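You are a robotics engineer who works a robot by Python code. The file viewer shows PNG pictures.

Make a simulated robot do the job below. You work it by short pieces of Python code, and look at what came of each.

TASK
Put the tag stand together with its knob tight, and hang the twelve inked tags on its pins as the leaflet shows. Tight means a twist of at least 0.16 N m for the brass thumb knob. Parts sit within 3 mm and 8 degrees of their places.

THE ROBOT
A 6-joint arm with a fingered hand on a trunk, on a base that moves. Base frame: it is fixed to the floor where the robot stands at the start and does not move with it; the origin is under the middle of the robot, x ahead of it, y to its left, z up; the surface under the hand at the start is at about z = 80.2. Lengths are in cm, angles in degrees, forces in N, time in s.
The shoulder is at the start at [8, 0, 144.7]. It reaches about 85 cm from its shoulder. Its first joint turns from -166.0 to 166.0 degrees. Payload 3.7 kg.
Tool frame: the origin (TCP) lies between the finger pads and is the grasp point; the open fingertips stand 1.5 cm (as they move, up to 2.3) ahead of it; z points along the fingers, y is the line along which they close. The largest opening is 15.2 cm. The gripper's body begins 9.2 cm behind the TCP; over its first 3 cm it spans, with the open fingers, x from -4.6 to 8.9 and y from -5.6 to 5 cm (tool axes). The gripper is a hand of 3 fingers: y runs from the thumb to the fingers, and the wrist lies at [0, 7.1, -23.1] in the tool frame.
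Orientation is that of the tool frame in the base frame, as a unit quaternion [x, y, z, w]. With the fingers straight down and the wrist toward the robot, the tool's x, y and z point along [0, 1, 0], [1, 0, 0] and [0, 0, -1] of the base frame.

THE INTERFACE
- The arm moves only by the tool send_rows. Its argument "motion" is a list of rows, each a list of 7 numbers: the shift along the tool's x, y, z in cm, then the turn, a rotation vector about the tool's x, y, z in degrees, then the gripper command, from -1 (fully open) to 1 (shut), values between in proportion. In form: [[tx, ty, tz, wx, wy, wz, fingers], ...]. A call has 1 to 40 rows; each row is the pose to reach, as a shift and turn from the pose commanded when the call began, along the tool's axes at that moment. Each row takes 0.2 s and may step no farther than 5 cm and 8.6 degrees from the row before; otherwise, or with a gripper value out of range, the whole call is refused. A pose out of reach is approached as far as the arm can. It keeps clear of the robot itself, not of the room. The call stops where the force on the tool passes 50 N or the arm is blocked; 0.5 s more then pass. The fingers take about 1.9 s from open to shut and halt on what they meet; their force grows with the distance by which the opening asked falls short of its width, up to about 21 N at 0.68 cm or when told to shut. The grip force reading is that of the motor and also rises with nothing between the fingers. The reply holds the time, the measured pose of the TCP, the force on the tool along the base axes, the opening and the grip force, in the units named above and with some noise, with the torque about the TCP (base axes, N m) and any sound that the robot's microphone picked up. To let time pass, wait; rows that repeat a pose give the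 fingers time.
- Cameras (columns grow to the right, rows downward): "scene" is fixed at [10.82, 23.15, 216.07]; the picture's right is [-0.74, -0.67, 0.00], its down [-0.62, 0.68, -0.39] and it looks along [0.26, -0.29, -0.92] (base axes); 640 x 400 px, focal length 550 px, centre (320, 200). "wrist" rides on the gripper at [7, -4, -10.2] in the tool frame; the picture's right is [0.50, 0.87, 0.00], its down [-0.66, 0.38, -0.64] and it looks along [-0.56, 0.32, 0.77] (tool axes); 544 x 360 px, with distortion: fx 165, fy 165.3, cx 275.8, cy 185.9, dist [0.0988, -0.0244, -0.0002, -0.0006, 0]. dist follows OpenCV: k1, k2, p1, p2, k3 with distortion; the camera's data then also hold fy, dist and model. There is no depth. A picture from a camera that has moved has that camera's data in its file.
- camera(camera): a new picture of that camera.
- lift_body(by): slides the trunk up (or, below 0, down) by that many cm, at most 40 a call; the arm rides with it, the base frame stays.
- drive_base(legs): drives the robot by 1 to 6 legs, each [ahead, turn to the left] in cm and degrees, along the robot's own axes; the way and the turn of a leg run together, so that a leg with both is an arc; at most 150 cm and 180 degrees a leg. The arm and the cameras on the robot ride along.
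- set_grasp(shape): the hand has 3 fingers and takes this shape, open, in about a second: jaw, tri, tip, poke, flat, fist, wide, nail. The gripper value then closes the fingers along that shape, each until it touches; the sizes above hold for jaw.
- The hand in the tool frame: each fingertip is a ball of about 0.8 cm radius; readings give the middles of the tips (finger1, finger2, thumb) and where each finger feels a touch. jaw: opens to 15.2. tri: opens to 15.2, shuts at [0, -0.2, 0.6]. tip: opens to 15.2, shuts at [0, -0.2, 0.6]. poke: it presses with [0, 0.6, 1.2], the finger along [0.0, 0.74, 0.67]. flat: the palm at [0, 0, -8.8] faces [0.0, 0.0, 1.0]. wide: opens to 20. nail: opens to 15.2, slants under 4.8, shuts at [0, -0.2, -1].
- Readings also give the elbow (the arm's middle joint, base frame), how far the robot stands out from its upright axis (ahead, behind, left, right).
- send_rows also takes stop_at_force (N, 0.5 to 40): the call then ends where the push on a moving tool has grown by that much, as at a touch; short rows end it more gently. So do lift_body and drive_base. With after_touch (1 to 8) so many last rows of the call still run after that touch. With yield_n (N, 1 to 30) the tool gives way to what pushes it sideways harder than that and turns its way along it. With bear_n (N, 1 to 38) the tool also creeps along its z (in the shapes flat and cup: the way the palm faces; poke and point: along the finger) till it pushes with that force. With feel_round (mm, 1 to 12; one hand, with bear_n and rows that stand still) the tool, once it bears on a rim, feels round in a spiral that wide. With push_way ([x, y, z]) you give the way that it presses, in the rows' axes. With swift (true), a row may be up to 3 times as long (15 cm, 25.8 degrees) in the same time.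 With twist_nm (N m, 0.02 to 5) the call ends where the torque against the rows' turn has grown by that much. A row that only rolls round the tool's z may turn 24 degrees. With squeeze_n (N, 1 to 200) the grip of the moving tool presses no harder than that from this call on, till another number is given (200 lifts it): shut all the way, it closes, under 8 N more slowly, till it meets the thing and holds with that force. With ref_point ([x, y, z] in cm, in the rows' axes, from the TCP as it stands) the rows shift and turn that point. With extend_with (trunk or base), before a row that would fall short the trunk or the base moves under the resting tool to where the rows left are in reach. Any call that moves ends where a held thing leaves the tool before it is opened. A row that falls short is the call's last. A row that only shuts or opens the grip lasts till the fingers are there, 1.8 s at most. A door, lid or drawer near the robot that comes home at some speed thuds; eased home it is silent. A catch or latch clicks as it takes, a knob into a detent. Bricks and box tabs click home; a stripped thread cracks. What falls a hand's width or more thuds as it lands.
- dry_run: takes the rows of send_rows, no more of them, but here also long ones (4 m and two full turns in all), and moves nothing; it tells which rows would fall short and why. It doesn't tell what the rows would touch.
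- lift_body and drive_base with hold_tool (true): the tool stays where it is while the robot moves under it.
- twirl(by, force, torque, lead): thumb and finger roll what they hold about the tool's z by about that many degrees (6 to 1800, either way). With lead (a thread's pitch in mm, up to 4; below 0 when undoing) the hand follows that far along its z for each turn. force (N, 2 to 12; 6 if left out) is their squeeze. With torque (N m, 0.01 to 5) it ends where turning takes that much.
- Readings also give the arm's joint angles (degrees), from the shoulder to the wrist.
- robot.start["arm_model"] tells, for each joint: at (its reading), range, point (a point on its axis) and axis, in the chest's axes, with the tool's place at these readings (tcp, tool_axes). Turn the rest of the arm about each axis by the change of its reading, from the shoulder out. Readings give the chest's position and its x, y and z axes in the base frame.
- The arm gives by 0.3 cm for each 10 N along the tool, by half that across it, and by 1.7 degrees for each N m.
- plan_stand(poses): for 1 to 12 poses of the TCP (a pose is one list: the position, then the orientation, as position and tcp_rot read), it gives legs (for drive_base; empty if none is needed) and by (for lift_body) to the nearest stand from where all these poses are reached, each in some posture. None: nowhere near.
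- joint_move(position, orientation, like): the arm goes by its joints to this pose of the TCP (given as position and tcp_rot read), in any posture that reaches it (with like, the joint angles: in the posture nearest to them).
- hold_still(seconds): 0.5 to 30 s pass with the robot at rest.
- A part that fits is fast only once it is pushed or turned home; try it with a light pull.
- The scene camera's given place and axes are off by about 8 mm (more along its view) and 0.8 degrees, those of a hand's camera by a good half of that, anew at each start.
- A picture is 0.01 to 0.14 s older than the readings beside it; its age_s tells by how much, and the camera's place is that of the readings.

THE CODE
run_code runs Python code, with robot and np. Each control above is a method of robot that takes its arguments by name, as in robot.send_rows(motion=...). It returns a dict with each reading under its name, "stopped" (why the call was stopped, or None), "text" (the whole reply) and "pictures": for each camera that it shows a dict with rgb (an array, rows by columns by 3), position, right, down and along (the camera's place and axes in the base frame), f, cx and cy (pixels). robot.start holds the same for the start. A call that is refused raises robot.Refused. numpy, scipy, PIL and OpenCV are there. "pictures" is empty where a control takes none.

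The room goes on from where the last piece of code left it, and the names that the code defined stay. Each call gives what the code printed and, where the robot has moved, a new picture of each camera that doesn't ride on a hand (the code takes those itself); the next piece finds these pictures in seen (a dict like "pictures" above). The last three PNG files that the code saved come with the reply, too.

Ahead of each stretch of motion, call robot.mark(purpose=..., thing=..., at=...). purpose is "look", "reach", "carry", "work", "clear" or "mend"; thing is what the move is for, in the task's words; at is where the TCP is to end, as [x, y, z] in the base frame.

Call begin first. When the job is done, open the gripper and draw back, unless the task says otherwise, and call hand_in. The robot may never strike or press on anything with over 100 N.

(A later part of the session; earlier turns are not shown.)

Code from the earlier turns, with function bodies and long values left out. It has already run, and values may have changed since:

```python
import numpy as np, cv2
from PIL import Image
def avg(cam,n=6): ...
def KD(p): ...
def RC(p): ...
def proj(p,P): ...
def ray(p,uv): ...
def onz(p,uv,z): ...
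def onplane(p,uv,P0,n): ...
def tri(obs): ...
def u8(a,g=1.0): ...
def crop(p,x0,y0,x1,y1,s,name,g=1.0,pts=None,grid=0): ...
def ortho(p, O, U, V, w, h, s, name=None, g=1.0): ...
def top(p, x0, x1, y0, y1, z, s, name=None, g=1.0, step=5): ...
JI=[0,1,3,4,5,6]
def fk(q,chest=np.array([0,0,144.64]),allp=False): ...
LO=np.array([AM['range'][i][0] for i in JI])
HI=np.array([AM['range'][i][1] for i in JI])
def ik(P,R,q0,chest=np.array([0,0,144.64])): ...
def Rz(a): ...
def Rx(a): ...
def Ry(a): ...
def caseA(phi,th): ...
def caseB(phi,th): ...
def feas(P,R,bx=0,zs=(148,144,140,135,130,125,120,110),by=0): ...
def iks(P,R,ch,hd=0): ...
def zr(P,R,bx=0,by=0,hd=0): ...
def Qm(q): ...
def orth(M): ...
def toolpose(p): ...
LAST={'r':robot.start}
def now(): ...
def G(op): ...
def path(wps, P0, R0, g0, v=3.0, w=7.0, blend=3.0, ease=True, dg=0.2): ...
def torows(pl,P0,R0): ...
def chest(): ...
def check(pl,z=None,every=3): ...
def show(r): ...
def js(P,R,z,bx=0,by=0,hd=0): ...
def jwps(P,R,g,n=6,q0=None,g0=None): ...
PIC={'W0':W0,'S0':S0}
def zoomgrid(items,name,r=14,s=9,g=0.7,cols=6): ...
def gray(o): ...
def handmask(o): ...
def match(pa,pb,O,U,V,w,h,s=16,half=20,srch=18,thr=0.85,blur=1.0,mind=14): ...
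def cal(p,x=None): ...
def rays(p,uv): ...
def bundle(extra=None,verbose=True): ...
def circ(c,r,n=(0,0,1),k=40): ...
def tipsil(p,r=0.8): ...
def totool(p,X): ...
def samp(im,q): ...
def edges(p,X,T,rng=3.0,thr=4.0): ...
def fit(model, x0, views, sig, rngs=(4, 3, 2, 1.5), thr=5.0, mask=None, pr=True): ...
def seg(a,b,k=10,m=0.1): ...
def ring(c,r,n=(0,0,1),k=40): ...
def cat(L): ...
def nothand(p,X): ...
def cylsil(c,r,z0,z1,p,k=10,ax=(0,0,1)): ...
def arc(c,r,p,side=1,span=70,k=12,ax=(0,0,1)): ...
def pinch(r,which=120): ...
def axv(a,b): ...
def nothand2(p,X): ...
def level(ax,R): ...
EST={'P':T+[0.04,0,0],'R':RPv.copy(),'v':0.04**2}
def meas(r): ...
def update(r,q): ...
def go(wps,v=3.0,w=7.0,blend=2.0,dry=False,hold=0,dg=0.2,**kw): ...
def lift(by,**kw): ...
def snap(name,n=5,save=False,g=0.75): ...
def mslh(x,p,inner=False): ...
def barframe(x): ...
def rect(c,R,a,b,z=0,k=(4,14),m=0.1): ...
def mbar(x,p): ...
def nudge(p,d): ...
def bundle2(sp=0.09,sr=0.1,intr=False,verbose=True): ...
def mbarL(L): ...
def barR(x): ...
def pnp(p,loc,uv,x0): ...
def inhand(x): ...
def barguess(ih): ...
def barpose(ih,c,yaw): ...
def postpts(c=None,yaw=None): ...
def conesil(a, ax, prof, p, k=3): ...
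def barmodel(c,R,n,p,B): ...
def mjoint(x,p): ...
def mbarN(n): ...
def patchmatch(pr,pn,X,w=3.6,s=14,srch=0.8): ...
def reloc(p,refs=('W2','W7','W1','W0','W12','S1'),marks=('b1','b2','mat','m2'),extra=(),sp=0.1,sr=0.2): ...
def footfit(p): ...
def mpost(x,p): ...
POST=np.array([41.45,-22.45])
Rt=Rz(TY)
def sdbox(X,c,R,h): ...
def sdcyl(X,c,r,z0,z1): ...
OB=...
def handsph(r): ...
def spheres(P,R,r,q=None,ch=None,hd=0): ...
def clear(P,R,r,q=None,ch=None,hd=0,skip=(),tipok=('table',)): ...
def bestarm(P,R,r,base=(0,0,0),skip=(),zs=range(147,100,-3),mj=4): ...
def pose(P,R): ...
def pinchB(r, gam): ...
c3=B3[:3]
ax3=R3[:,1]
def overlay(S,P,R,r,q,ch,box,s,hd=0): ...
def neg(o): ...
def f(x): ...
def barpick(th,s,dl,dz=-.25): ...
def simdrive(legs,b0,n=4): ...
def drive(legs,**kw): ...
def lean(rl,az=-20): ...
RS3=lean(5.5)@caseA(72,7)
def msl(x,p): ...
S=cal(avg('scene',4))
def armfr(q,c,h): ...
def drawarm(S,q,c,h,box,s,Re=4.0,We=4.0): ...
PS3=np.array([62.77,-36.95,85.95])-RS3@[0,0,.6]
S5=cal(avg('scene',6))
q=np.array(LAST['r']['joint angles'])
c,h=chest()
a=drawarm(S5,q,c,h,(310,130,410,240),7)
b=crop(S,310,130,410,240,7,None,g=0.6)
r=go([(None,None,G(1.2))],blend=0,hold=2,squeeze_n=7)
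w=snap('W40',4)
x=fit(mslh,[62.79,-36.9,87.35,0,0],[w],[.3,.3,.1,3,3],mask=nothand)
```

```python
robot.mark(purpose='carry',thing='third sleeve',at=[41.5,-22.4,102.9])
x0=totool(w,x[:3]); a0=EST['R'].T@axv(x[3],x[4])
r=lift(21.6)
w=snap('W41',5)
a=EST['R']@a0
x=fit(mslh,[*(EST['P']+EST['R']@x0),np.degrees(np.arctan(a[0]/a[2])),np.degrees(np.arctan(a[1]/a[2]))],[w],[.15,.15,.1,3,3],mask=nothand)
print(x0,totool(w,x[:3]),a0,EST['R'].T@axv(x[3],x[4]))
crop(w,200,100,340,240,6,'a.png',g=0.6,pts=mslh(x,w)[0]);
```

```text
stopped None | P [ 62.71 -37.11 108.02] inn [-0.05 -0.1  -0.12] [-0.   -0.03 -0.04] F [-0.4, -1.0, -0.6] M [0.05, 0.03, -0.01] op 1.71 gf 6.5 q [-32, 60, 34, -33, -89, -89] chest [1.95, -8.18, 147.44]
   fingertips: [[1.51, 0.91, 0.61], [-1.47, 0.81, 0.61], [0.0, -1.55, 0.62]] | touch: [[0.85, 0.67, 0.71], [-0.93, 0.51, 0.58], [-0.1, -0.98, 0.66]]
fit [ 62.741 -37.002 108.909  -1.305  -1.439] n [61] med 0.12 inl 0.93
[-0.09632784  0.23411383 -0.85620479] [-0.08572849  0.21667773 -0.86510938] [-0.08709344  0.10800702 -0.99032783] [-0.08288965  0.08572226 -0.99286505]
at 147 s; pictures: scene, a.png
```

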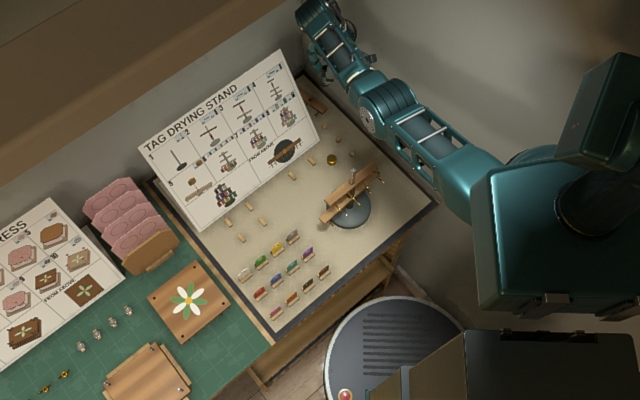

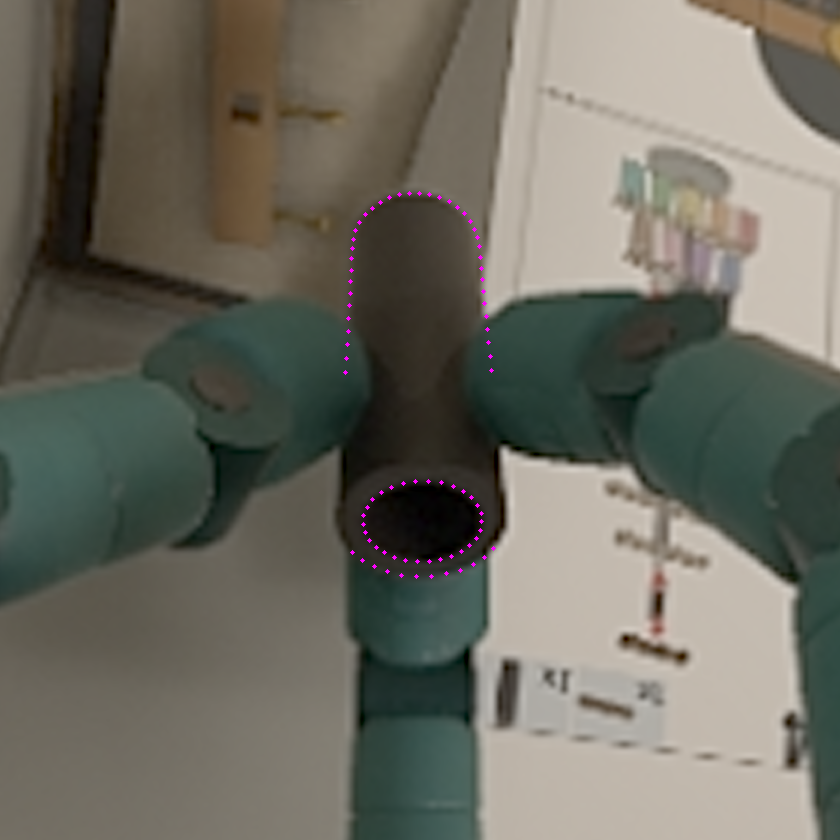

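```python
IH=(totool(w,x[:3]),EST['R'].T@axv(x[3],x[4]))
def slpose(mouth,R0):
    R=level(R0@IH[1],R0); return np.array(mouth)+[0,0,6.15]-R@IH[0],R
for dl in(55,62,68,75):
    P,R=slpose([41.5+2.3,-22.4+.4,105.8],Rz(dl)@EST['R']); P2,_=slpose([41.5,-22.4,105.8],R)
    c,h=chest(); print(dl,np.round(P,1),[np.round(q[JI]).astype(int).tolist() for q in iks(P,R,c,h)],[np.round(q[JI]).astype(int).tolist() for q in iks(P2,R,c,h)])
P,R=slpose([41.5+2.3,-22.4+.4,105.8],Rz(64)@EST['R']); P2,_=slpose([41.5,-22.4,105.8],R)
pl=go([(P,R,None),(P2,R,None)],dry=True)
print(LO,HI)
```

```text
55 [ 43.9 -22.1 111.1] [[-41, 18, 124, -22, -111, -148]] [[-40, 15, 129, -22, -113, -150]]
62 [ 43.9 -22.1 111.1] [[-40, 18, 125, -18, -110, -153]] [[-39, 15, 130, -17, -111, -155]]
68 [ 43.9 -22.1 111.1] [[-39, 17, 125, -13, -109, -158]] [[-37, 15, 130, -13, -110, -159]]
75 [ 43.9 -22.1 111.1] [[-38, 17, 125, -9, -108, -163]] [[-36, 15, 130, -8, -110, -164]]
0 [ 62.2 -36.7 108.1] [[-32, 57, 41, -33, -91, -93]] elbow [ 36.   8. 132.]
3 [ 56.6 -32.2 109. ] [[-34, 39, 80, -31, -100, -118]] elbow [ 30.   5. 123.]
6 [ 50.5 -27.3 110. ] [[-36, 27, 105, -25, -104, -138]] elbow [ 25.   3. 119.]
9 [ 44.2 -22.8 110.9] [[-39, 18, 124, -17, -109, -153]] elbow [ 21.   1. 116.]
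11 [ 41.6 -22.5 111.1] [[-38, 15, 130, -15, -111, -156]] elbow [ 19.  -1. 115.]
12 every row is in reach
fingertips at the last pose, as now bent (base frame): [[39.9, -22.7, 110.4], [42.1, -20.7, 110.7], [42.7, -23.4, 110.4]]
[-164.  -66.    2. -164. -115. -172.] [164. 124. 147. 164.  55. 172.]
at 147 s; pictures: scene
```

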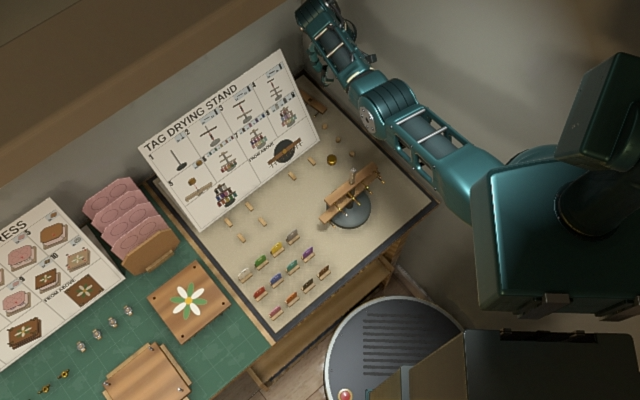

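```python
r=go([(P,R,None)],v=3,w=7)
w=snap('W42',5)
def slfit(w,sig=[.1,.1,.08,2,2]):
    global IH
    a=EST['R']@IH[1]
    x=fit(mslh,[*(EST['P']+EST['R']@IH[0]),np.degrees(np.arctan(a[0]/a[2])),np.degrees(np.arctan(a[1]/a[2]))],[w],sig,mask=nothand)
    IH=(totool(w,x[:3]),EST['R'].T@axv(x[3],x[4])); print('IH',np.round(IH[0],2),np.round(IH[1],3),'mouth',np.round(x[:3]-6.15*axv(x[3],x[4]),2)); return x
x=slfit(w); footfit(w)
a=crop(w,220,80,330,200,7,None,g=0.6); b=crop(w,220,80,330,200,7,None,g=0.6,pts=np.vstack([mslh(x,w)[0],postpts()]))
Image.fromarray(np.hstack([a,b])).save('a.png')
```

```text
stopped None | P [ 43.76 -21.99 111.24] inn [-0.15  0.13  0.2 ] [-0.01 -0.15 -0.35] F [0.2, 0.6, 0.4] M [0.03, 0.02, -0.01] op 1.75 gf 7.0 q [-40, 18, 126, -16, -110, -154] chest [1.92, -8.16, 147.44]
   fingertips: [[1.51, 0.91, 0.61], [-1.47, 0.81, 0.61], [0.0, -1.55, 0.62]] | touch: [[0.9, 0.71, 0.61], [-0.96, 0.5, 0.48], [-0.13, -1.01, 0.68]]
fit [ 43.644 -21.996 112.203  -0.807  -2.024] n [61] med 0.08 inl 1.0
IH [ 0.    0.16 -0.96] [-0.049  0.07  -0.996] mouth [ 43.73 -21.78 106.06]
fit [ 41.476 -22.53    5.924] n [102] med 0.11 inl 0.88
at 150 s; pictures: scene, a.png
```

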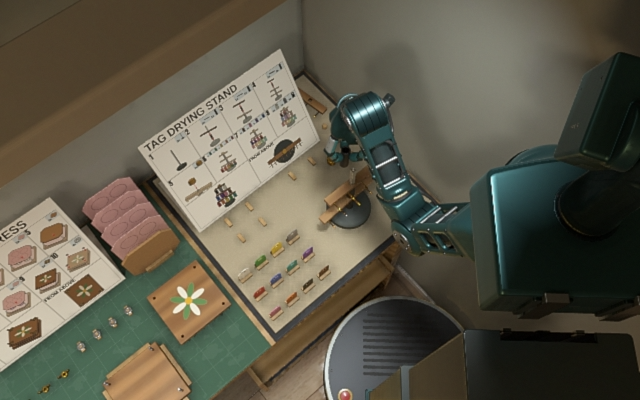

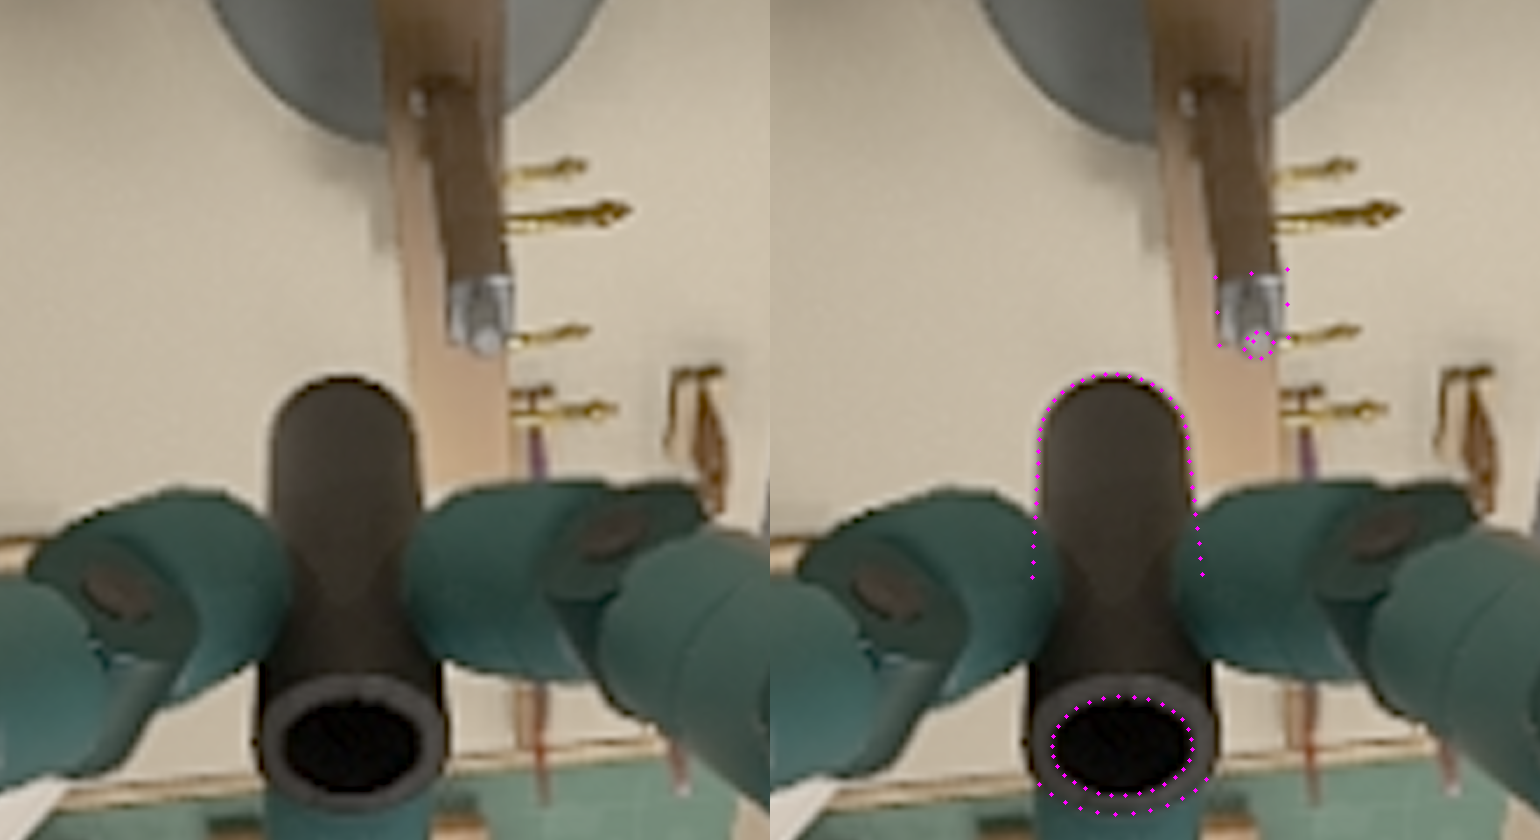

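```python
def slfit2(w,tc,z0=-.87,a0=None):
    global IH
    P,R=toolpose(w['raw'])
    a0=IH[1] if a0 is None else a0
    def conv(y):
        at=np.array([y[3],y[4],-1.]); at/=np.linalg.norm(at); t=np.array([y[0],y[1],.62])+at*(.62-y[2])/-at[2]; a=R@at
        return np.r_[P+R@t,np.degrees(np.arctan(a[0]/a[2])),np.degrees(np.arctan(a[1]/a[2]))]
    y=fit(lambda y,p:mslh(conv(y),p),[*tc,z0,a0[0],a0[1]],[w],[.015,.015,.05,.05,.05],mask=nothand); x=conv(y)
    IH=(totool(w,x[:3]),R.T@axv(x[3],x[4])); print('IH',np.round(IH[0],2),np.round(IH[1],3),'tilt',np.round(x[3:],1),'mouth',np.round(x[:3]-6.15*axv(x[3],x[4]),2)); return x
x=slfit2(w,(.02,.07))
print(POST,[np.round(onz(w,np.array([487,340])/7+[220,80],z),2) for z in(105.35,105.45)],[np.round(onz(w,np.array([480.5,277])/7+[220,80],z),2) for z in(104.42,)])
xp=fit(mpost,[41.5,-22.4,104.45,-7.8],[w],[.5,.5,.02,.5],mask=nothand)
a=crop(w,240,105,305,205,10,None,g=0.6); b=crop(w,240,105,305,205,10,None,g=0.6,pts=np.vstack([mslh(x,w)[0],mpost(xp,w)[0]]))
Image.fromarray(np.hstack([a,b])).save('a.png')
```

```text
fit [ 0.033  0.073 -0.891 -0.054  0.071] n [61] med 0.08 inl 1.0
IH [-0.05  0.18 -0.89] [-0.054  0.071 -0.996] tilt [-0.7 -1.8] mouth [ 43.74 -21.75 106.  ]
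[ 41.45 -22.45] [array([ 41.46, -22.42, 105.35]), array([ 41.46, -22.47, 105.45])] [array([ 41.39, -22.86, 104.42])]
fit [ 41.397 -22.343 104.45   -7.535] n [44] med 0.61 inl 0.48
at 150 s; pictures: a.png
```

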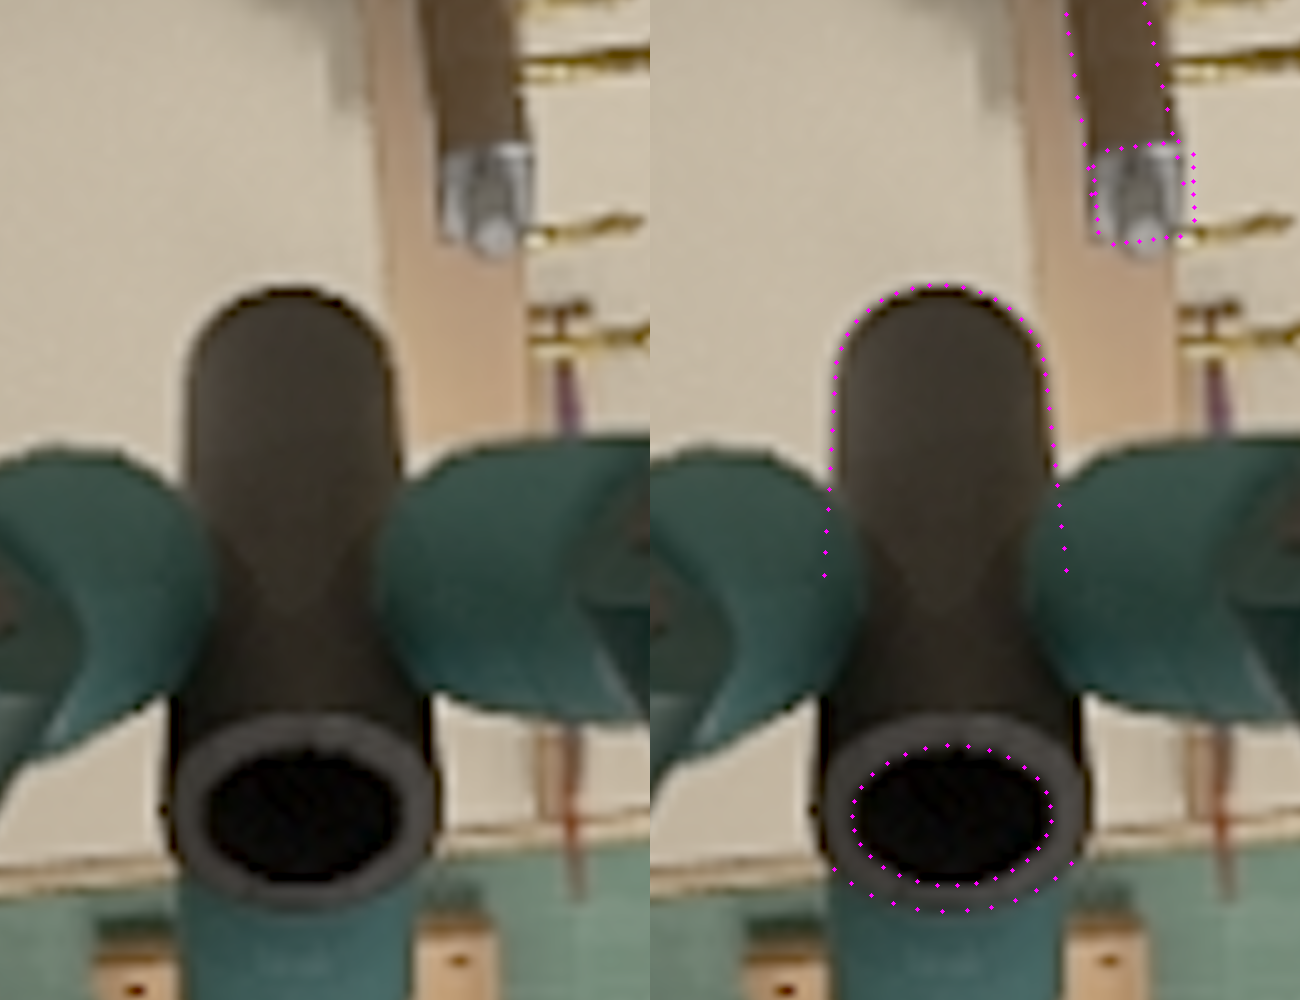

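```python
PT=np.array([41.46,-22.40])
P1,R1=slpose([*PT,105.85],EST['R']); P2,_=slpose([*PT,104.8],R1)
r=go([(P1,R1,None),(P2,R1,None)],v=[.8,.45],blend=1,stop_at_force=2)
w=snap('W43',5); x=slfit2(w,(.02,.07),IH[0][2]); footfit(w)
a=crop(w,240,95,305,205,9,None,g=0.6); b=crop(w,240,95,305,205,9,None,g=0.6,pts=np.vstack([mslh(x,w)[0]]+[seg(np.r_[PT,104]+Rz(-7.8)@[sx*.5,-.5,0],np.r_[PT,97.5]+Rz(-7.8)@[sx*.5,-.5,0],12,0)[0] for sx in(1,-1)]))
Image.fromarray(np.hstack([a,b])).save('a.png')
```

```text
stopped None | P [ 41.58 -22.53 109.96] inn [ 0.07 -0.09 -0.17] [-0.03  0.09  0.09] F [0.1, 0.3, 0.3] M [0.0, -0.01, 0.0] op 1.77 gf 7.4 q [-40, 14, 128, -18, -109, -156] chest [1.91, -8.17, 147.44]
   fingertips: [[1.51, 0.91, 0.61], [-1.47, 0.81, 0.61], [0.0, -1.55, 0.62]] | touch: [[0.88, 0.75, 0.59], [-1.01, 0.5, 0.4], [-0.09, -1.01, 0.68]]
fit [ 0.033  0.075 -0.897 -0.051  0.07 ] n [63] med 0.12 inl 0.92
IH [-0.04  0.18 -0.9 ] [-0.05   0.07  -0.996] tilt [-0.  -0.2] mouth [ 41.5  -22.43 104.72]
fit [ 41.533 -22.582   5.943] n [100] med 0.08 inl 0.83
at 152 s; pictures: scene, a.png
```

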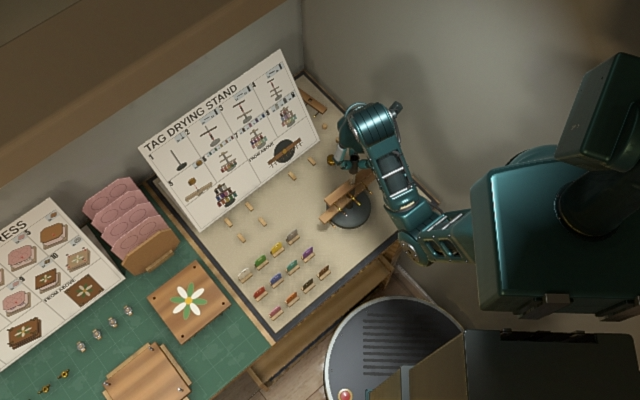

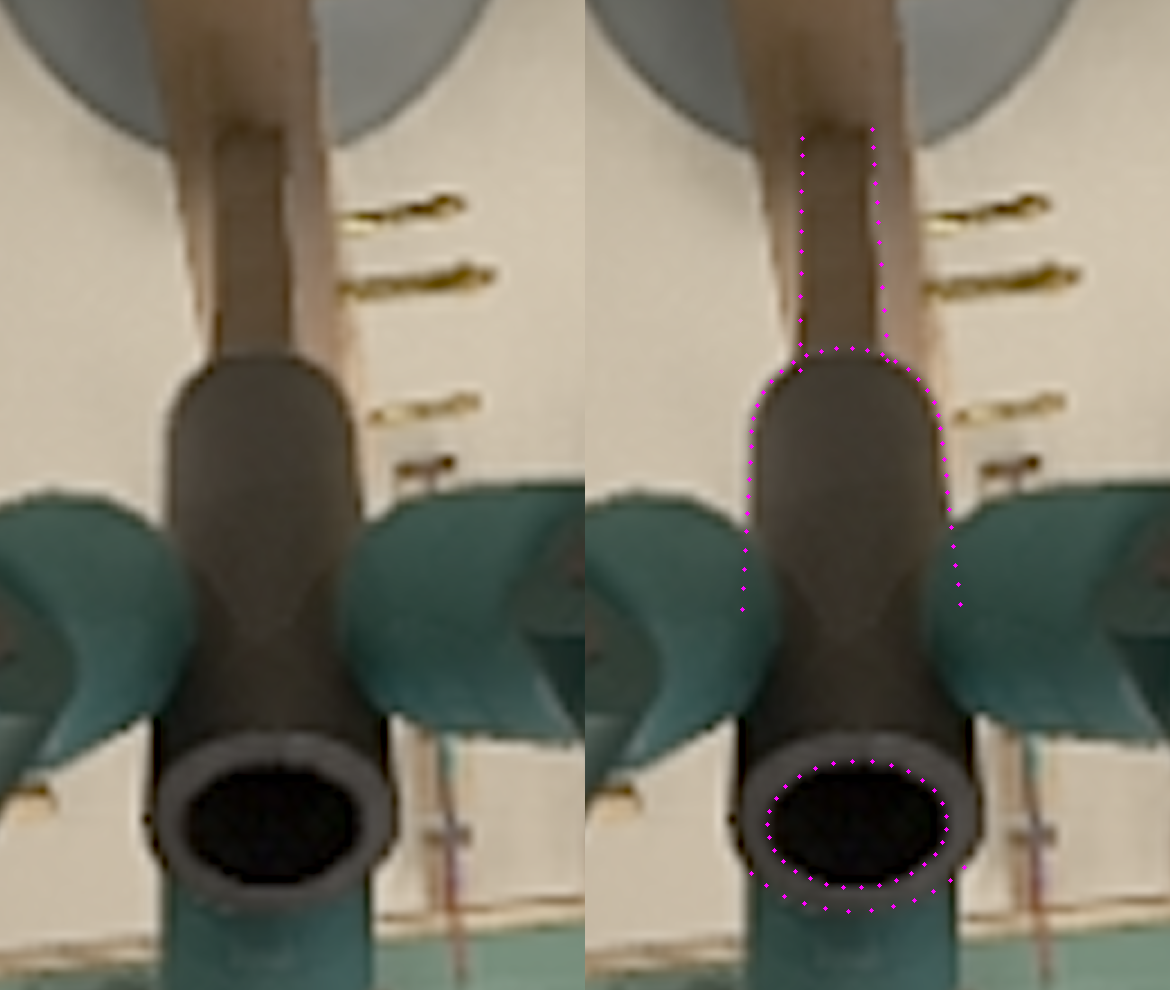

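```python
P0=EST['P'].copy()
r=go([(P0+[.015,-.015,-.8],None,None),(P0+[.015,-.015,-6.6],None,None),(P0+[.015,-.015,-7.4],None,None)],v=[.25,.5,.25],blend=0,stop_at_force=2.2)
print('went',P0[2]-EST['P'][2])
w=snap('W44',4); x=slfit2(w,(.02,.07),IH[0][2])
crop(w,200,60,350,230,6,'a.png',g=0.6,pts=mslh(x,w)[0]);
```

```text
stopped stopped in row 15: the force on the tool changed by as much as was asked; the commanded pose now lies on the row's line, as far along as the tool got | P [ 41.63 -22.48 104.48] inn [0.04 0.06 1.93] [-0.02  0.08 -0.03] F [-0.8, -0.6, -0.4] M [0.03, 0.0, -0.02] op 1.77 gf 7.0 q [-40, 8, 122, -17, -97, -152] chest [1.9, -8.2, 147.44]
   fingertips: [[1.51, 0.91, 0.61], [-1.47, 0.81, 0.61], [0.0, -1.55, 0.62]] | touch: [[0.93, 0.74, 0.67], [-1.09, 0.45, 0.53], [-0.09, -1.06, 0.54]] | stopped in row 15: the force on the tool changed by as much as was asked; the commanded pose now lies on the row's line, as far along as the tool got
went 5.475719224455247
fit [ 0.045  0.094 -0.9   -0.052  0.074] n [63] med 0.15 inl 0.81
IH [-0.03  0.21 -0.9 ] [-0.052  0.073 -0.996] tilt [-0.  0.] mouth [ 41.53 -22.4   99.25]
at 156 s; pictures: scene, a.png
```

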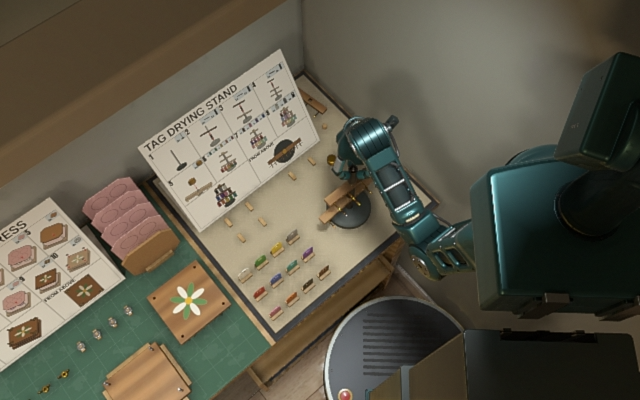

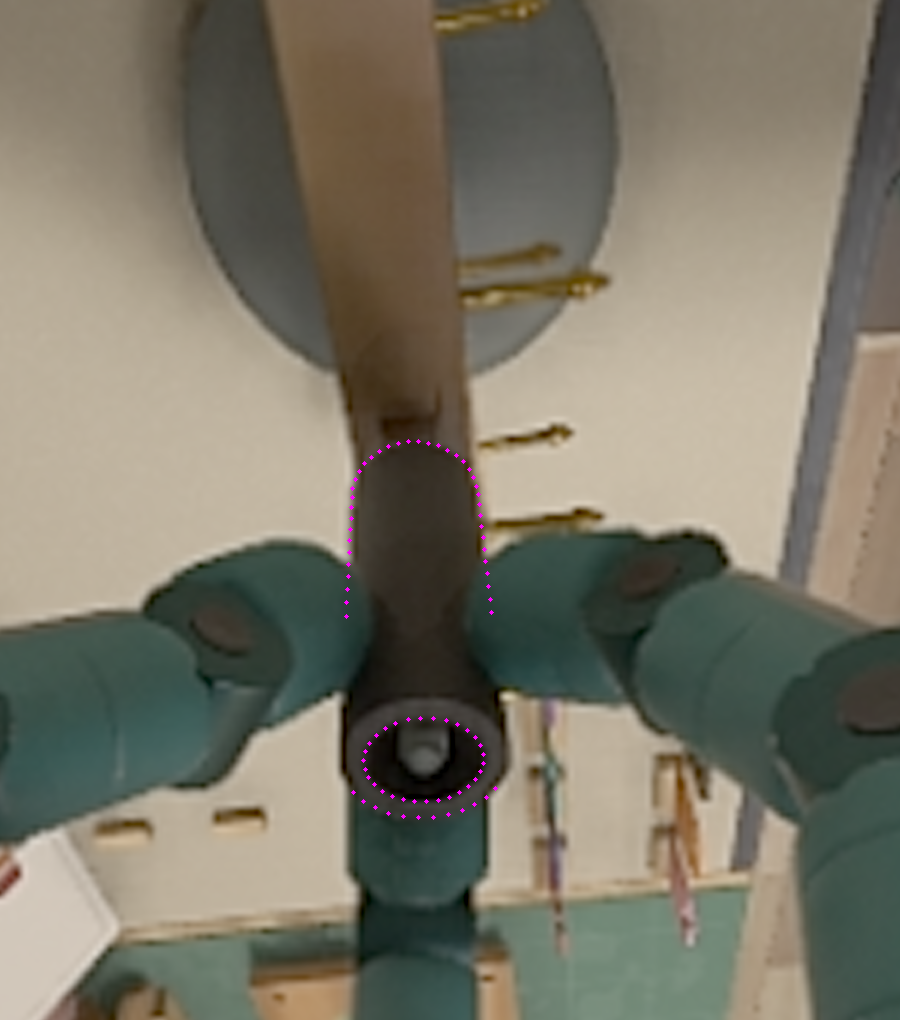

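```python
P0=EST['P'].copy()
r=go([(P0+[-.02,-.02,-1.2],None,None),(P0+[-.02,-.02,-1.8],None,None)],v=[.5,.25],blend=0,stop_at_force=4)
print('went',P0[2]-EST['P'][2])
w=snap('W45',4); x=slfit2(w,(.02,.07),IH[0][2]); footfit(w)
crop(w,200,60,350,230,6,'a.png',g=0.6,pts=mslh(x,w)[0]);
```

```text
stopped None | P [ 41.61 -22.51 102.72] inn [-0.   -0.    0.06] [ 0.01 -0.03  0.04] F [-1.0, -0.7, 2.7] M [0.03, 0.01, 0.02] op 1.77 gf 6.8 q [-40, 6, 120, -17, -94, -151] chest [1.86, -8.27, 147.29]
   fingertips: [[1.51, 0.91, 0.61], [-1.5, 0.93, 0.65], [0.0, -1.55, 0.62]] | touch: [[0.92, 0.74, 0.62], [-1.01, 0.62, 0.49], [-0.07, -1.07, 0.53]]
went 1.7661473000707417
fit [ 0.018  0.076 -0.958 -0.063  0.069] n [61] med 0.47 inl 0.56
IH [-0.08  0.18 -0.96] [-0.063  0.068 -0.996] tilt [0.6 0.3] mouth [ 41.49 -22.43  97.54]
fit [ 41.402 -22.564   5.881] n [99] med 0.09 inl 0.79
at 157 s; pictures: scene, a.png
```

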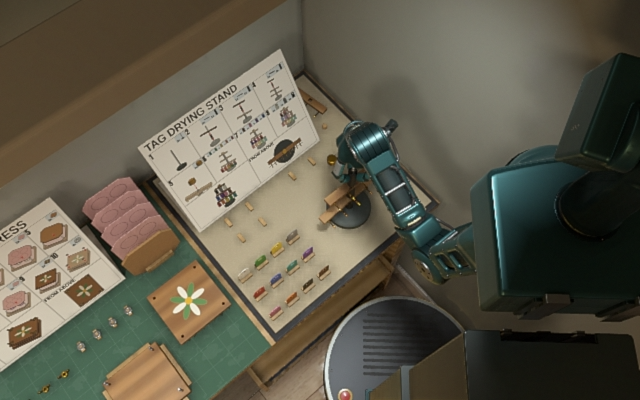

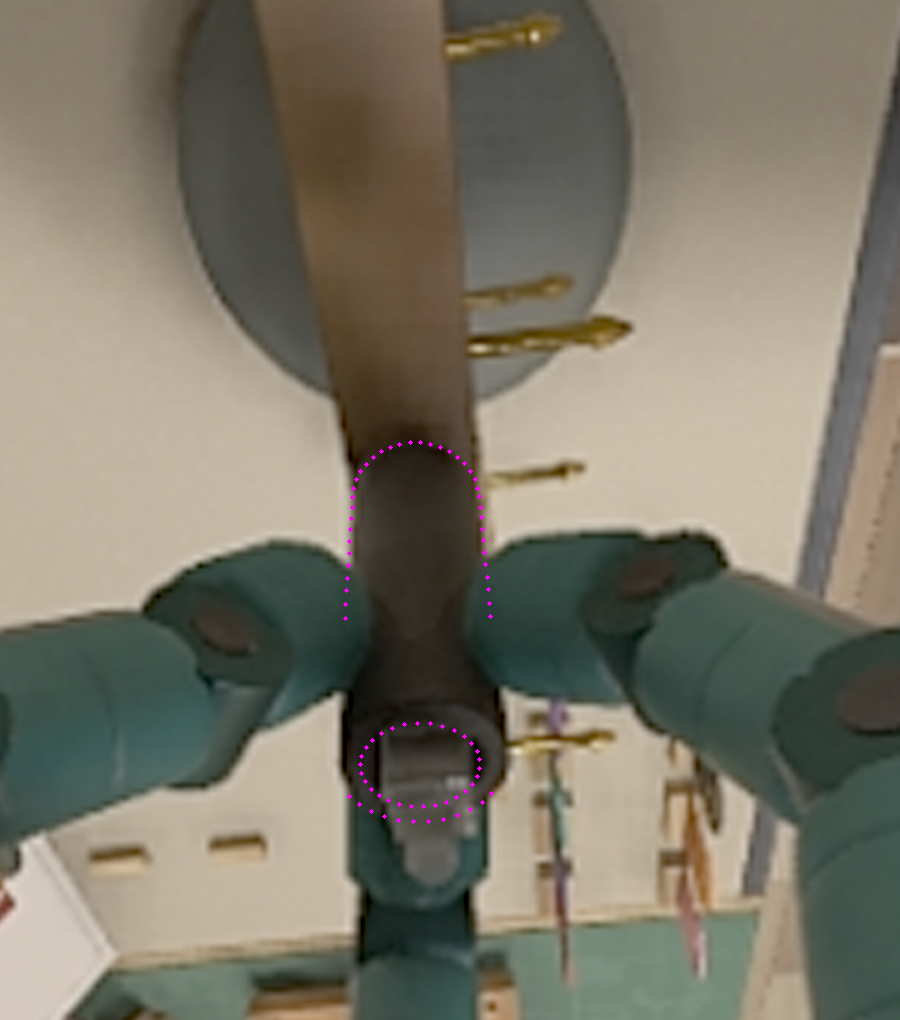

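```python
OB.pop('sleeve3',None)
POSTP=np.array([[*POST,z] for z in np.arange(97,105.5,.4)]); POSTR=np.where(POSTP[:,2]<103.7,1.06,np.where(POSTP[:,2]<104.5,.7,.3))
def armclear(q,c,h,X=None,Xr=None):
    X=POSTP if X is None else X; Xr=POSTR if Xr is None else Xr
    pts,lat=armfr(q,c,h); f=pts[5]-pts[4]; L=np.linalg.norm(f); f=f/L; up=np.cross(f,lat); Rf=np.c_[f,lat,up]
    D=X-pts[3]; a=np.abs(D@lat)-4.2; b=np.linalg.norm(D-np.outer(D@lat,lat),axis=1)-4.25
    d1=np.hypot(np.maximum(a,0),np.maximum(b,0))+np.minimum(np.maximum(a,b),0)
    l=(pts[4]-pts[3])@f
    d2=sdbox(X,pts[4]-f*l*.4,Rf,[l*.4,3.4,3.4])
    d3=sdbox(X,(pts[4]+pts[5])/2,Rf@Rx(q[4]),[L/2,2.95,2.95]); d3=np.minimum(d3,sdbox(X,(pts[4]+pts[5])/2,Rf@Rx(-q[4]),[L/2,2.95,2.95]))
    u=pts[3]-pts[1]; Lu=np.linalg.norm(u); u/=Lu
    d4=sdbox(X,(pts[3]+pts[1])/2,np.c_[u,lat,np.cross(u,lat)],[Lu/2,4.2,4.2])
    return [round(float((d-Xr).min()),1) for d in(d1,d2,d3,d4)]
BASE=(1.92,-8.2,-49.9)
print('as at the sleeve',armclear(np.array([-31.9,60,0,33.7,-33.3,-88.6,-89]),[1.9,-8.24,125.98],-49.9))
xb=fit(mbarN(3),np.r_[c3,-88.3,0,0],[cal(PIC[k]) for k in('W38','W39','W41')],[.3,.3,.05,2,.01,.01],mask=nothand)
def barpick(th,s,dl,dz=-.3,ro=0):
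    R=caseA(181.7+dl,-th)@Rz(120+ro); return c3+ax3*s+[0,0,dz]-R@pinch(2.05,120+0),R
for s in(-1.1,1.1):
  for th in(40,43,46,49):
    for dl in(0,-4):
        P,R=barpick(th,s,dl); best=None
        for z in np.arange(135,115,-.5):
            qs=[q for q in iks(P,R,[BASE[0],BASE[1],z],BASE[2]) if q[3]>=24]
            if qs: best=(z,qs[0]); break
        if best: print(s,th,dl,best[0],np.round(best[1][JI]).astype(int).tolist(),armclear(best[1],[BASE[0],BASE[1],best[0]],BASE[2]),[clear(P,R,2.5,skip=[k for k in OB if k!=kk]) for kk in('wall','table','leaflet','pegs')])
        else: print(s,th,dl,None)
```

```text
as at the sleeve [3.1, -0.4, 4.5, 6.0]
fit [ 71.725 -40.494  82.075 -88.407   0.001  -0.   ] n [84, 110, 137] med 0.34 inl 0.63
-1.1 40 0 127.0 [-28, 56, 24, -30, -55, -59] [2.7, 0.6, 2.2, 6.5] [(0.1, 'wall/thumb'), (1.3, 'table/thumb'), (2.4, 'leaflet/f1'), (1.8, 'pegs/f1')]
-1.1 40 -4 126.5 [-29, 56, 26, -32, -59, -55] [2.3, 0.1, 1.9, 6.3] [(0.4, 'wall/thumb'), (1.3, 'table/thumb'), (2.1, 'leaflet/f1'), (2.1, 'pegs/f1')]
-1.1 43 0 128.5 [-28, 54, 25, -31, -50, -57] [3.4, 0.9, 1.7, 7.3] [(0.1, 'wall/thumb'), (1.3, 'table/thumb'), (2.4, 'leaflet/f1'), (1.5, 'pegs/f1')]
-1.1 43 -4 128.0 [-29, 53, 27, -32, -55, -53] [2.9, 0.3, 1.1, 7.1] [(0.4, 'wall/thumb'), (1.3, 'table/thumb'), (2.1, 'leaflet/f1'), (1.9, 'pegs/f1')]
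-1.1 46 0 129.5 [-27, 51, 26, -31, -47, -55] [3.9, 1.2, 1.1, 7.9] [(0.1, 'wall/thumb'), (1.3, 'table/thumb'), (2.4, 'leaflet/f1'), (1.3, 'pegs/f1')]
-1.1 46 -4 129.5 [-29, 51, 26, -33, -49, -49] [3.8, 0.5, 0.8, 7.9] [(0.4, 'wall/thumb'), (1.3, 'table/thumb'), (2.1, 'leaflet/f1'), (1.6, 'pegs/f1')]
-1.1 49 0 130.5 [-27, 49, 26, -31, -43, -52] [4.4, 1.5, 1.1, 8.5] [(0.1, 'wall/thumb'), (1.0, 'table/cam'), (2.5, 'leaflet/f1'), (1.0, 'pegs/f1')]
-1.1 49 -4 130.5 [-28, 49, 26, -35, -45, -46] [4.3, 0.7, 0.5, 8.5] [(0.4, 'wall/thumb'), (1.0, 'table/cam'), (2.1, 'leaflet/f1'), (1.3, 'pegs/f1')]
1.1 40 0 121.5 [-29, 61, 25, -29, -61, -62] [0.1, 0.1, 3.6, 3.9] [(0.5, 'wall/thumb'), (1.3, 'table/thumb'), (2.6, 'leaflet/palm'), (3.5, 'pegs/cam')]
1.1 40 -4 121.0 [-30, 61, 26, -31, -64, -57] [-0.4, -0.5, 3.6, 3.8] [(0.8, 'wall/thumb'), (1.3, 'table/thumb'), (2.1, 'leaflet/palm'), (2.9, 'pegs/cam')]
1.1 43 0 123.5 [-29, 58, 27, -29, -56, -59] [0.8, 0.4, 2.7, 4.8] [(0.5, 'wall/thumb'), (1.3, 'table/thumb'), (2.7, 'leaflet/palm'), (3.3, 'pegs/cam')]
1.1 43 -4 123.5 [-30, 58, 25, -31, -58, -54] [0.7, -0.3, 2.6, 4.8] [(0.8, 'wall/thumb'), (1.3, 'table/thumb'), (2.1, 'leaflet/palm'), (2.7, 'pegs/cam')]
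1.1 46 0 125.5 [-28, 56, 25, -30, -50, -56] [1.8, 0.6, 1.9, 5.8] [(0.5, 'wall/thumb'), (1.3, 'table/thumb'), (2.7, 'leaflet/palm'), (3.0, 'pegs/f1')]
1.1 46 -4 125.0 [-29, 55, 27, -32, -54, -52] [1.3, -0.0, 1.7, 5.6] [(0.7, 'wall/thumb'), (1.3, 'table/thumb'), (2.2, 'leaflet/palm'), (2.3, 'pegs/cam')]
1.1 49 0 126.5 [-28, 53, 27, -30, -47, -55] [2.2, 0.9, 1.3, 6.3] [(0.4, 'wall/thumb'), (1.0, 'table/cam'), (2.8, 'leaflet/palm'), (2.6, 'pegs/f1')]
1.1 49 -4 126.5 [-29, 53, 27, -33, -50, -49] [2.1, 0.2, 0.9, 6.3] [(0.7, 'wall/thumb'), (1.0, 'table/cam'), (2.2, 'leaflet/palm'), (2.1, 'pegs/cam')]
at 157 s; pictures: none, as the robot has not moved
```

```python
C0=np.array([81.53,-48.79,0]); ims=[]
for k in('W35','W37','W41','W38','W39','W42'):
    p=cal(PIC[k]); o=ortho(p,C0+Rt@[0,6,0]+[0,0,100],-Rt[:,1],[0,0,-1],10,22,24,None,g=0.5)
    o=cv2.normalize(o,None,0,255,cv2.NORM_MINMAX)
    for j in range(0,o.shape[0],24): cv2.circle(o,(144,j),1,(255,0,255),-1)
    cv2.putText(o,k,(5,15),0,.5,(255,255,0),1); ims.append(o); print(k,np.round(Rt.T@(p['position']-C0),1))
o=ortho(cal(avg('scene',5)),C0+Rt@[0,6,0]+[0,0,100],-Rt[:,1],[0,0,-1],10,22,24,None,g=0.5)
for j in range(0,o.shape[0],24): cv2.circle(o,(144,j),1,(255,0,255),-1)
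Image.fromarray(np.hstack(ims+[o])).save('a.png')
```

```text
W35 [-46.6  14.1 118.9]
W37 [-39.5   6.  119. ]
W41 [-29.    5.8 117.1]
W38 [-28.5   5.3 101.5]
W39 [-29.    5.8  95.6]
W42 [-42.1  12.4 120.6]
at 157 s; pictures: a.png
```

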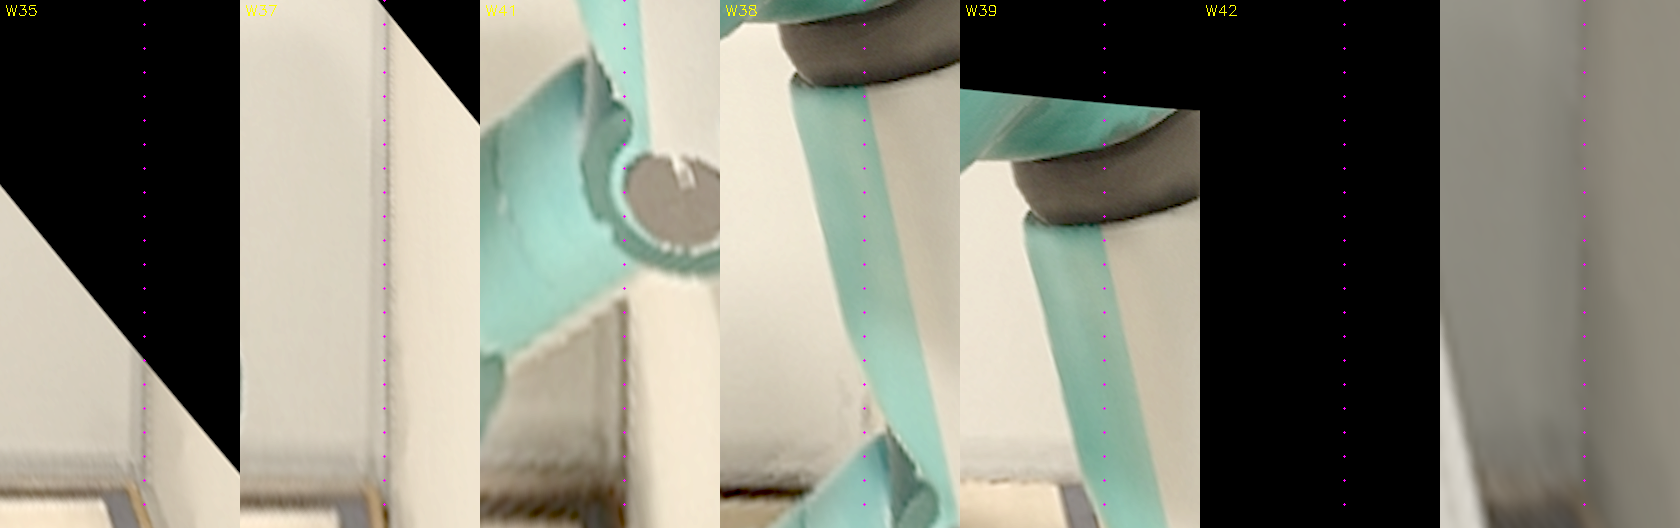

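```python
def drawbox(S,q,c,h,box,s,hw=3.4,fw=2.95):
    pts,lat=armfr(q,c,h); o=crop(S,*box,s,None,g=0.6); f=pts[5]-pts[4]; L=np.linalg.norm(f); f=f/L; up=np.cross(f,lat); Rf=np.c_[f,lat,up]; l=(pts[4]-pts[3])@f
    def bx(c,R,hs,col):
        V=np.array([[i,j,k] for i in(-1,1) for j in(-1,1) for k in(-1,1)])
        for a in V:
            for b in V:
                if np.abs(a-b).sum()==2 and (a<=b).all():
                    for u in proj(S,seg(c+R@(a*hs),c+R@(b*hs),20,0)[0]): cv2.circle(o,(int((u[0]-box[0])*s),int((u[1]-box[1])*s)),1,col,-1)
    bx(pts[4]-f*l*.4,Rf,np.array([l*.4,hw,hw]),(255,0,255)); bx((pts[4]+pts[5])/2,Rf@Rx(q[4]),np.array([L/2,fw,fw]),(255,255,0))
    return o
q5=np.array([-31.9,60,0,33.7,-33.3,-88.6,-89])
a=drawbox(S5,q5,[1.9,-8.24,125.98],-49.9,(295,60,405,190),7); 
b=drawbox(cal(avg('scene',5)),np.array(LAST['r']['joint angles']),*chest(),(335,120,445,250),7)
Image.fromarray(np.hstack([a,b])).save('a.png')
```

```text
at 157 s; pictures: a.png
```

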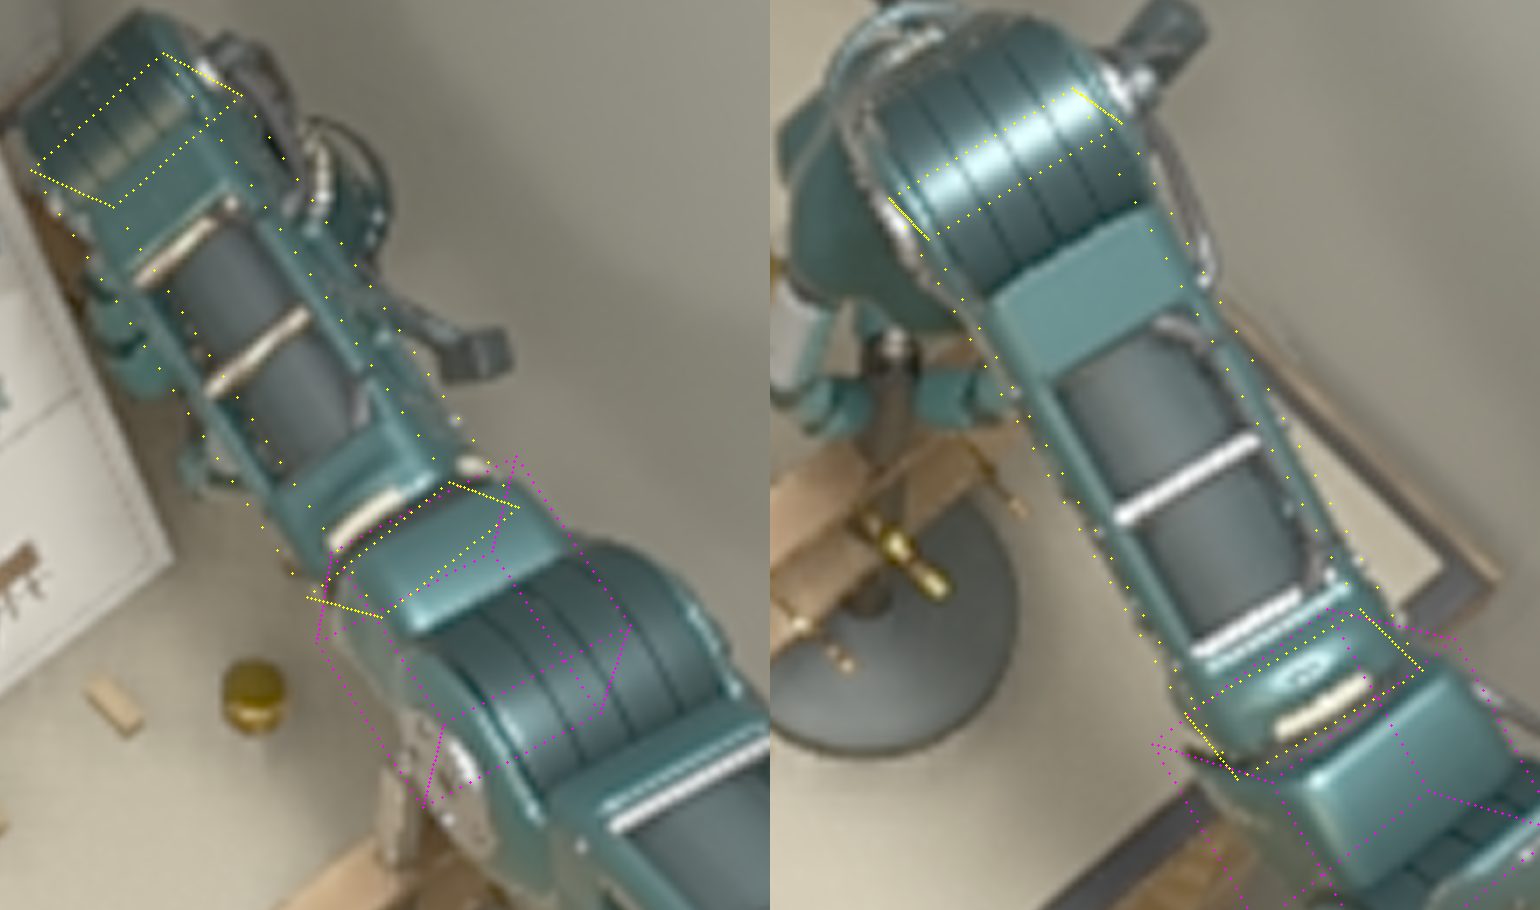

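```python
c3=np.array([71.67,-40.49,82.1])
B4=np.array([np.r_[POST,97.2]+Rt@[a,y,0] for y in np.arange(-7.8,1,.8) for a in(-3.4,-2,-.8,.8)]); B4r=np.full(len(B4),.35)
def only(P,R,r,kk): return clear(P,R,r,skip=[k for k in OB if k!=kk])
for s,th,dl in[(1.1,47,-2),(1.1,47,0),(-1.1,47,-3),(1.1,44,0)]:
    P,R=barpick(th,s,dl)
    z=[z for z in np.arange(135,115,-.25) if [q for q in iks(P,R,[BASE[0],BASE[1],z],BASE[2]) if q[3]>=25]][0]; q=iks(P,R,[BASE[0],BASE[1],z],BASE[2])[0]
    print(s,th,dl,np.round(P,2),z,np.round(q[JI]),armclear(q,[BASE[0],BASE[1],z],BASE[2]),armclear(q,[BASE[0],BASE[1],z],BASE[2],B4,B4r),only(P,R,2.5,'wall'))
    print('   leaflet',[only(P+[0,0,d],R,2.5,'leaflet') for d in range(0,25,2)])
    Rp=Rz(80.6)@R
    for dz in(2.2,0):
        Pp=np.r_[POST,104.6+dz]+Rz(80.6)@(P-c3); print('   post',np.round(Pp,1),[(zz,[np.round(q[JI]).astype(int).tolist() for q in iks(Pp,Rp,[BASE[0],BASE[1],zz],BASE[2])]) for zz in(147.4,140)])
```

```text
1.1 47 -2 [ 73.03 -40.46  82.96] 125.5 [-29.  55.  26. -31. -51. -53.] [1.6, 0.4, 1.6, 5.8] [7.1, 3.1, 2.4, 8.4] (0.6, 'wall/thumb')
   leaflet [(2.5, 'leaflet/palm'), (2.3, 'leaflet/f1'), (1.9, 'leaflet/f1'), (1.5, 'leaflet/f1'), (1.2, 'leaflet/f1'), (0.9, 'leaflet/f1'), (1.0, 'leaflet/f1'), (1.3, 'leaflet/f1'), (1.6, 'leaflet/f1'), (1.9, 'leaflet/f1'), (2.2, 'leaflet/f1'), (2.7, 'leaflet/f1'), (3.3, 'leaflet/f1')]
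   post [ 41.6 -21.1 107.7] [(147.4, [[-12, 10, 114, 35, -98, -150]]), (140, [[-12, 17, 123, 37, -111, -141]])]
   post [ 41.6 -21.1 105.5] [(147.4, [[-12, 8, 111, 34, -94, -153]]), (140, [[-12, 14, 120, 36, -107, -144]])]
1.1 47 0 [ 73.03 -40.45  82.96] 125.5 [-28.  55.  27. -29. -50. -56.] [1.7, 0.7, 1.7, 5.8] [7.0, 3.1, 2.4, 8.3] (0.4, 'wall/thumb')
   leaflet [(2.8, 'leaflet/palm'), (2.5, 'leaflet/f1'), (2.1, 'leaflet/f1'), (1.7, 'leaflet/f1'), (1.3, 'leaflet/f1'), (1.1, 'leaflet/f1'), (1.2, 'leaflet/f1'), (1.5, 'leaflet/f1'), (1.8, 'leaflet/f1'), (2.0, 'leaflet/f1'), (2.3, 'leaflet/f1'), (2.8, 'leaflet/f1'), (3.4, 'leaflet/f1')]
   post [ 41.6 -21.1 107.7] [(147.4, [[-13, 10, 113, 35, -99, -152]]), (140, [[-13, 18, 122, 38, -111, -142]])]
   post [ 41.6 -21.1 105.5] [(147.4, [[-13, 9, 110, 35, -95, -154]]), (140, [[-13, 15, 119, 37, -108, -145]])]
-1.1 47 -3 [ 70.83 -40.53  82.96] 129.75 [-28.  51.  26. -33. -47. -49.] [3.9, 0.7, 0.8, 8.0] [9.4, 4.6, 3.3, 11.1] (0.3, 'wall/thumb')
   leaflet [(2.2, 'leaflet/f1'), (1.8, 'leaflet/f1'), (1.4, 'leaflet/f1'), (1.1, 'leaflet/f1'), (1.2, 'leaflet/f1'), (1.5, 'leaflet/f1'), (1.8, 'leaflet/f1'), (2.1, 'leaflet/f1'), (2.4, 'leaflet/f1'), (2.8, 'leaflet/f1'), (3.4, 'leaflet/f1'), (4.0, 'leaflet/f1'), (4.6, 'leaflet/f1')]
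   post [ 41.4 -23.3 107.7] [(147.4, [[-9, 11, 112, 36, -99, -152]]), (140, [[-9, 18, 121, 38, -111, -143]])]
   post [ 41.4 -23.3 105.5] [(147.4, [[-9, 10, 109, 35, -95, -155]]), (140, [[-9, 16, 119, 37, -108, -146]])]
1.1 44 0 [ 73.09 -40.45  82.94] 124.0 [-29.  57.  26. -29. -54. -58.] [1.0, 0.4, 2.5, 5.1] [6.8, 3.2, 2.7, 7.8] (0.5, 'wall/thumb')
   leaflet [(2.7, 'leaflet/palm'), (2.5, 'leaflet/f1'), (2.1, 'leaflet/f1'), (1.7, 'leaflet/f1'), (1.3, 'leaflet/f1'), (1.1, 'leaflet/f1'), (1.2, 'leaflet/f1'), (1.5, 'leaflet/f1'), (1.8, 'leaflet/f1'), (2.0, 'leaflet/f1'), (2.3, 'leaflet/f1'), (2.8, 'leaflet/f1'), (3.4, 'leaflet/f1')]
   post [ 41.6 -21.  107.6] [(147.4, [[-14, 10, 115, 32, -99, -152]]), (140, [[-14, 18, 123, 35, -112, -143]])]
   post [ 41.6 -21.  105.4] [(147.4, [[-14, 9, 112, 32, -95, -154]]), (140, [[-14, 15, 121, 34, -109, -145]])]
at 157 s; pictures: none, as the robot has not moved
```

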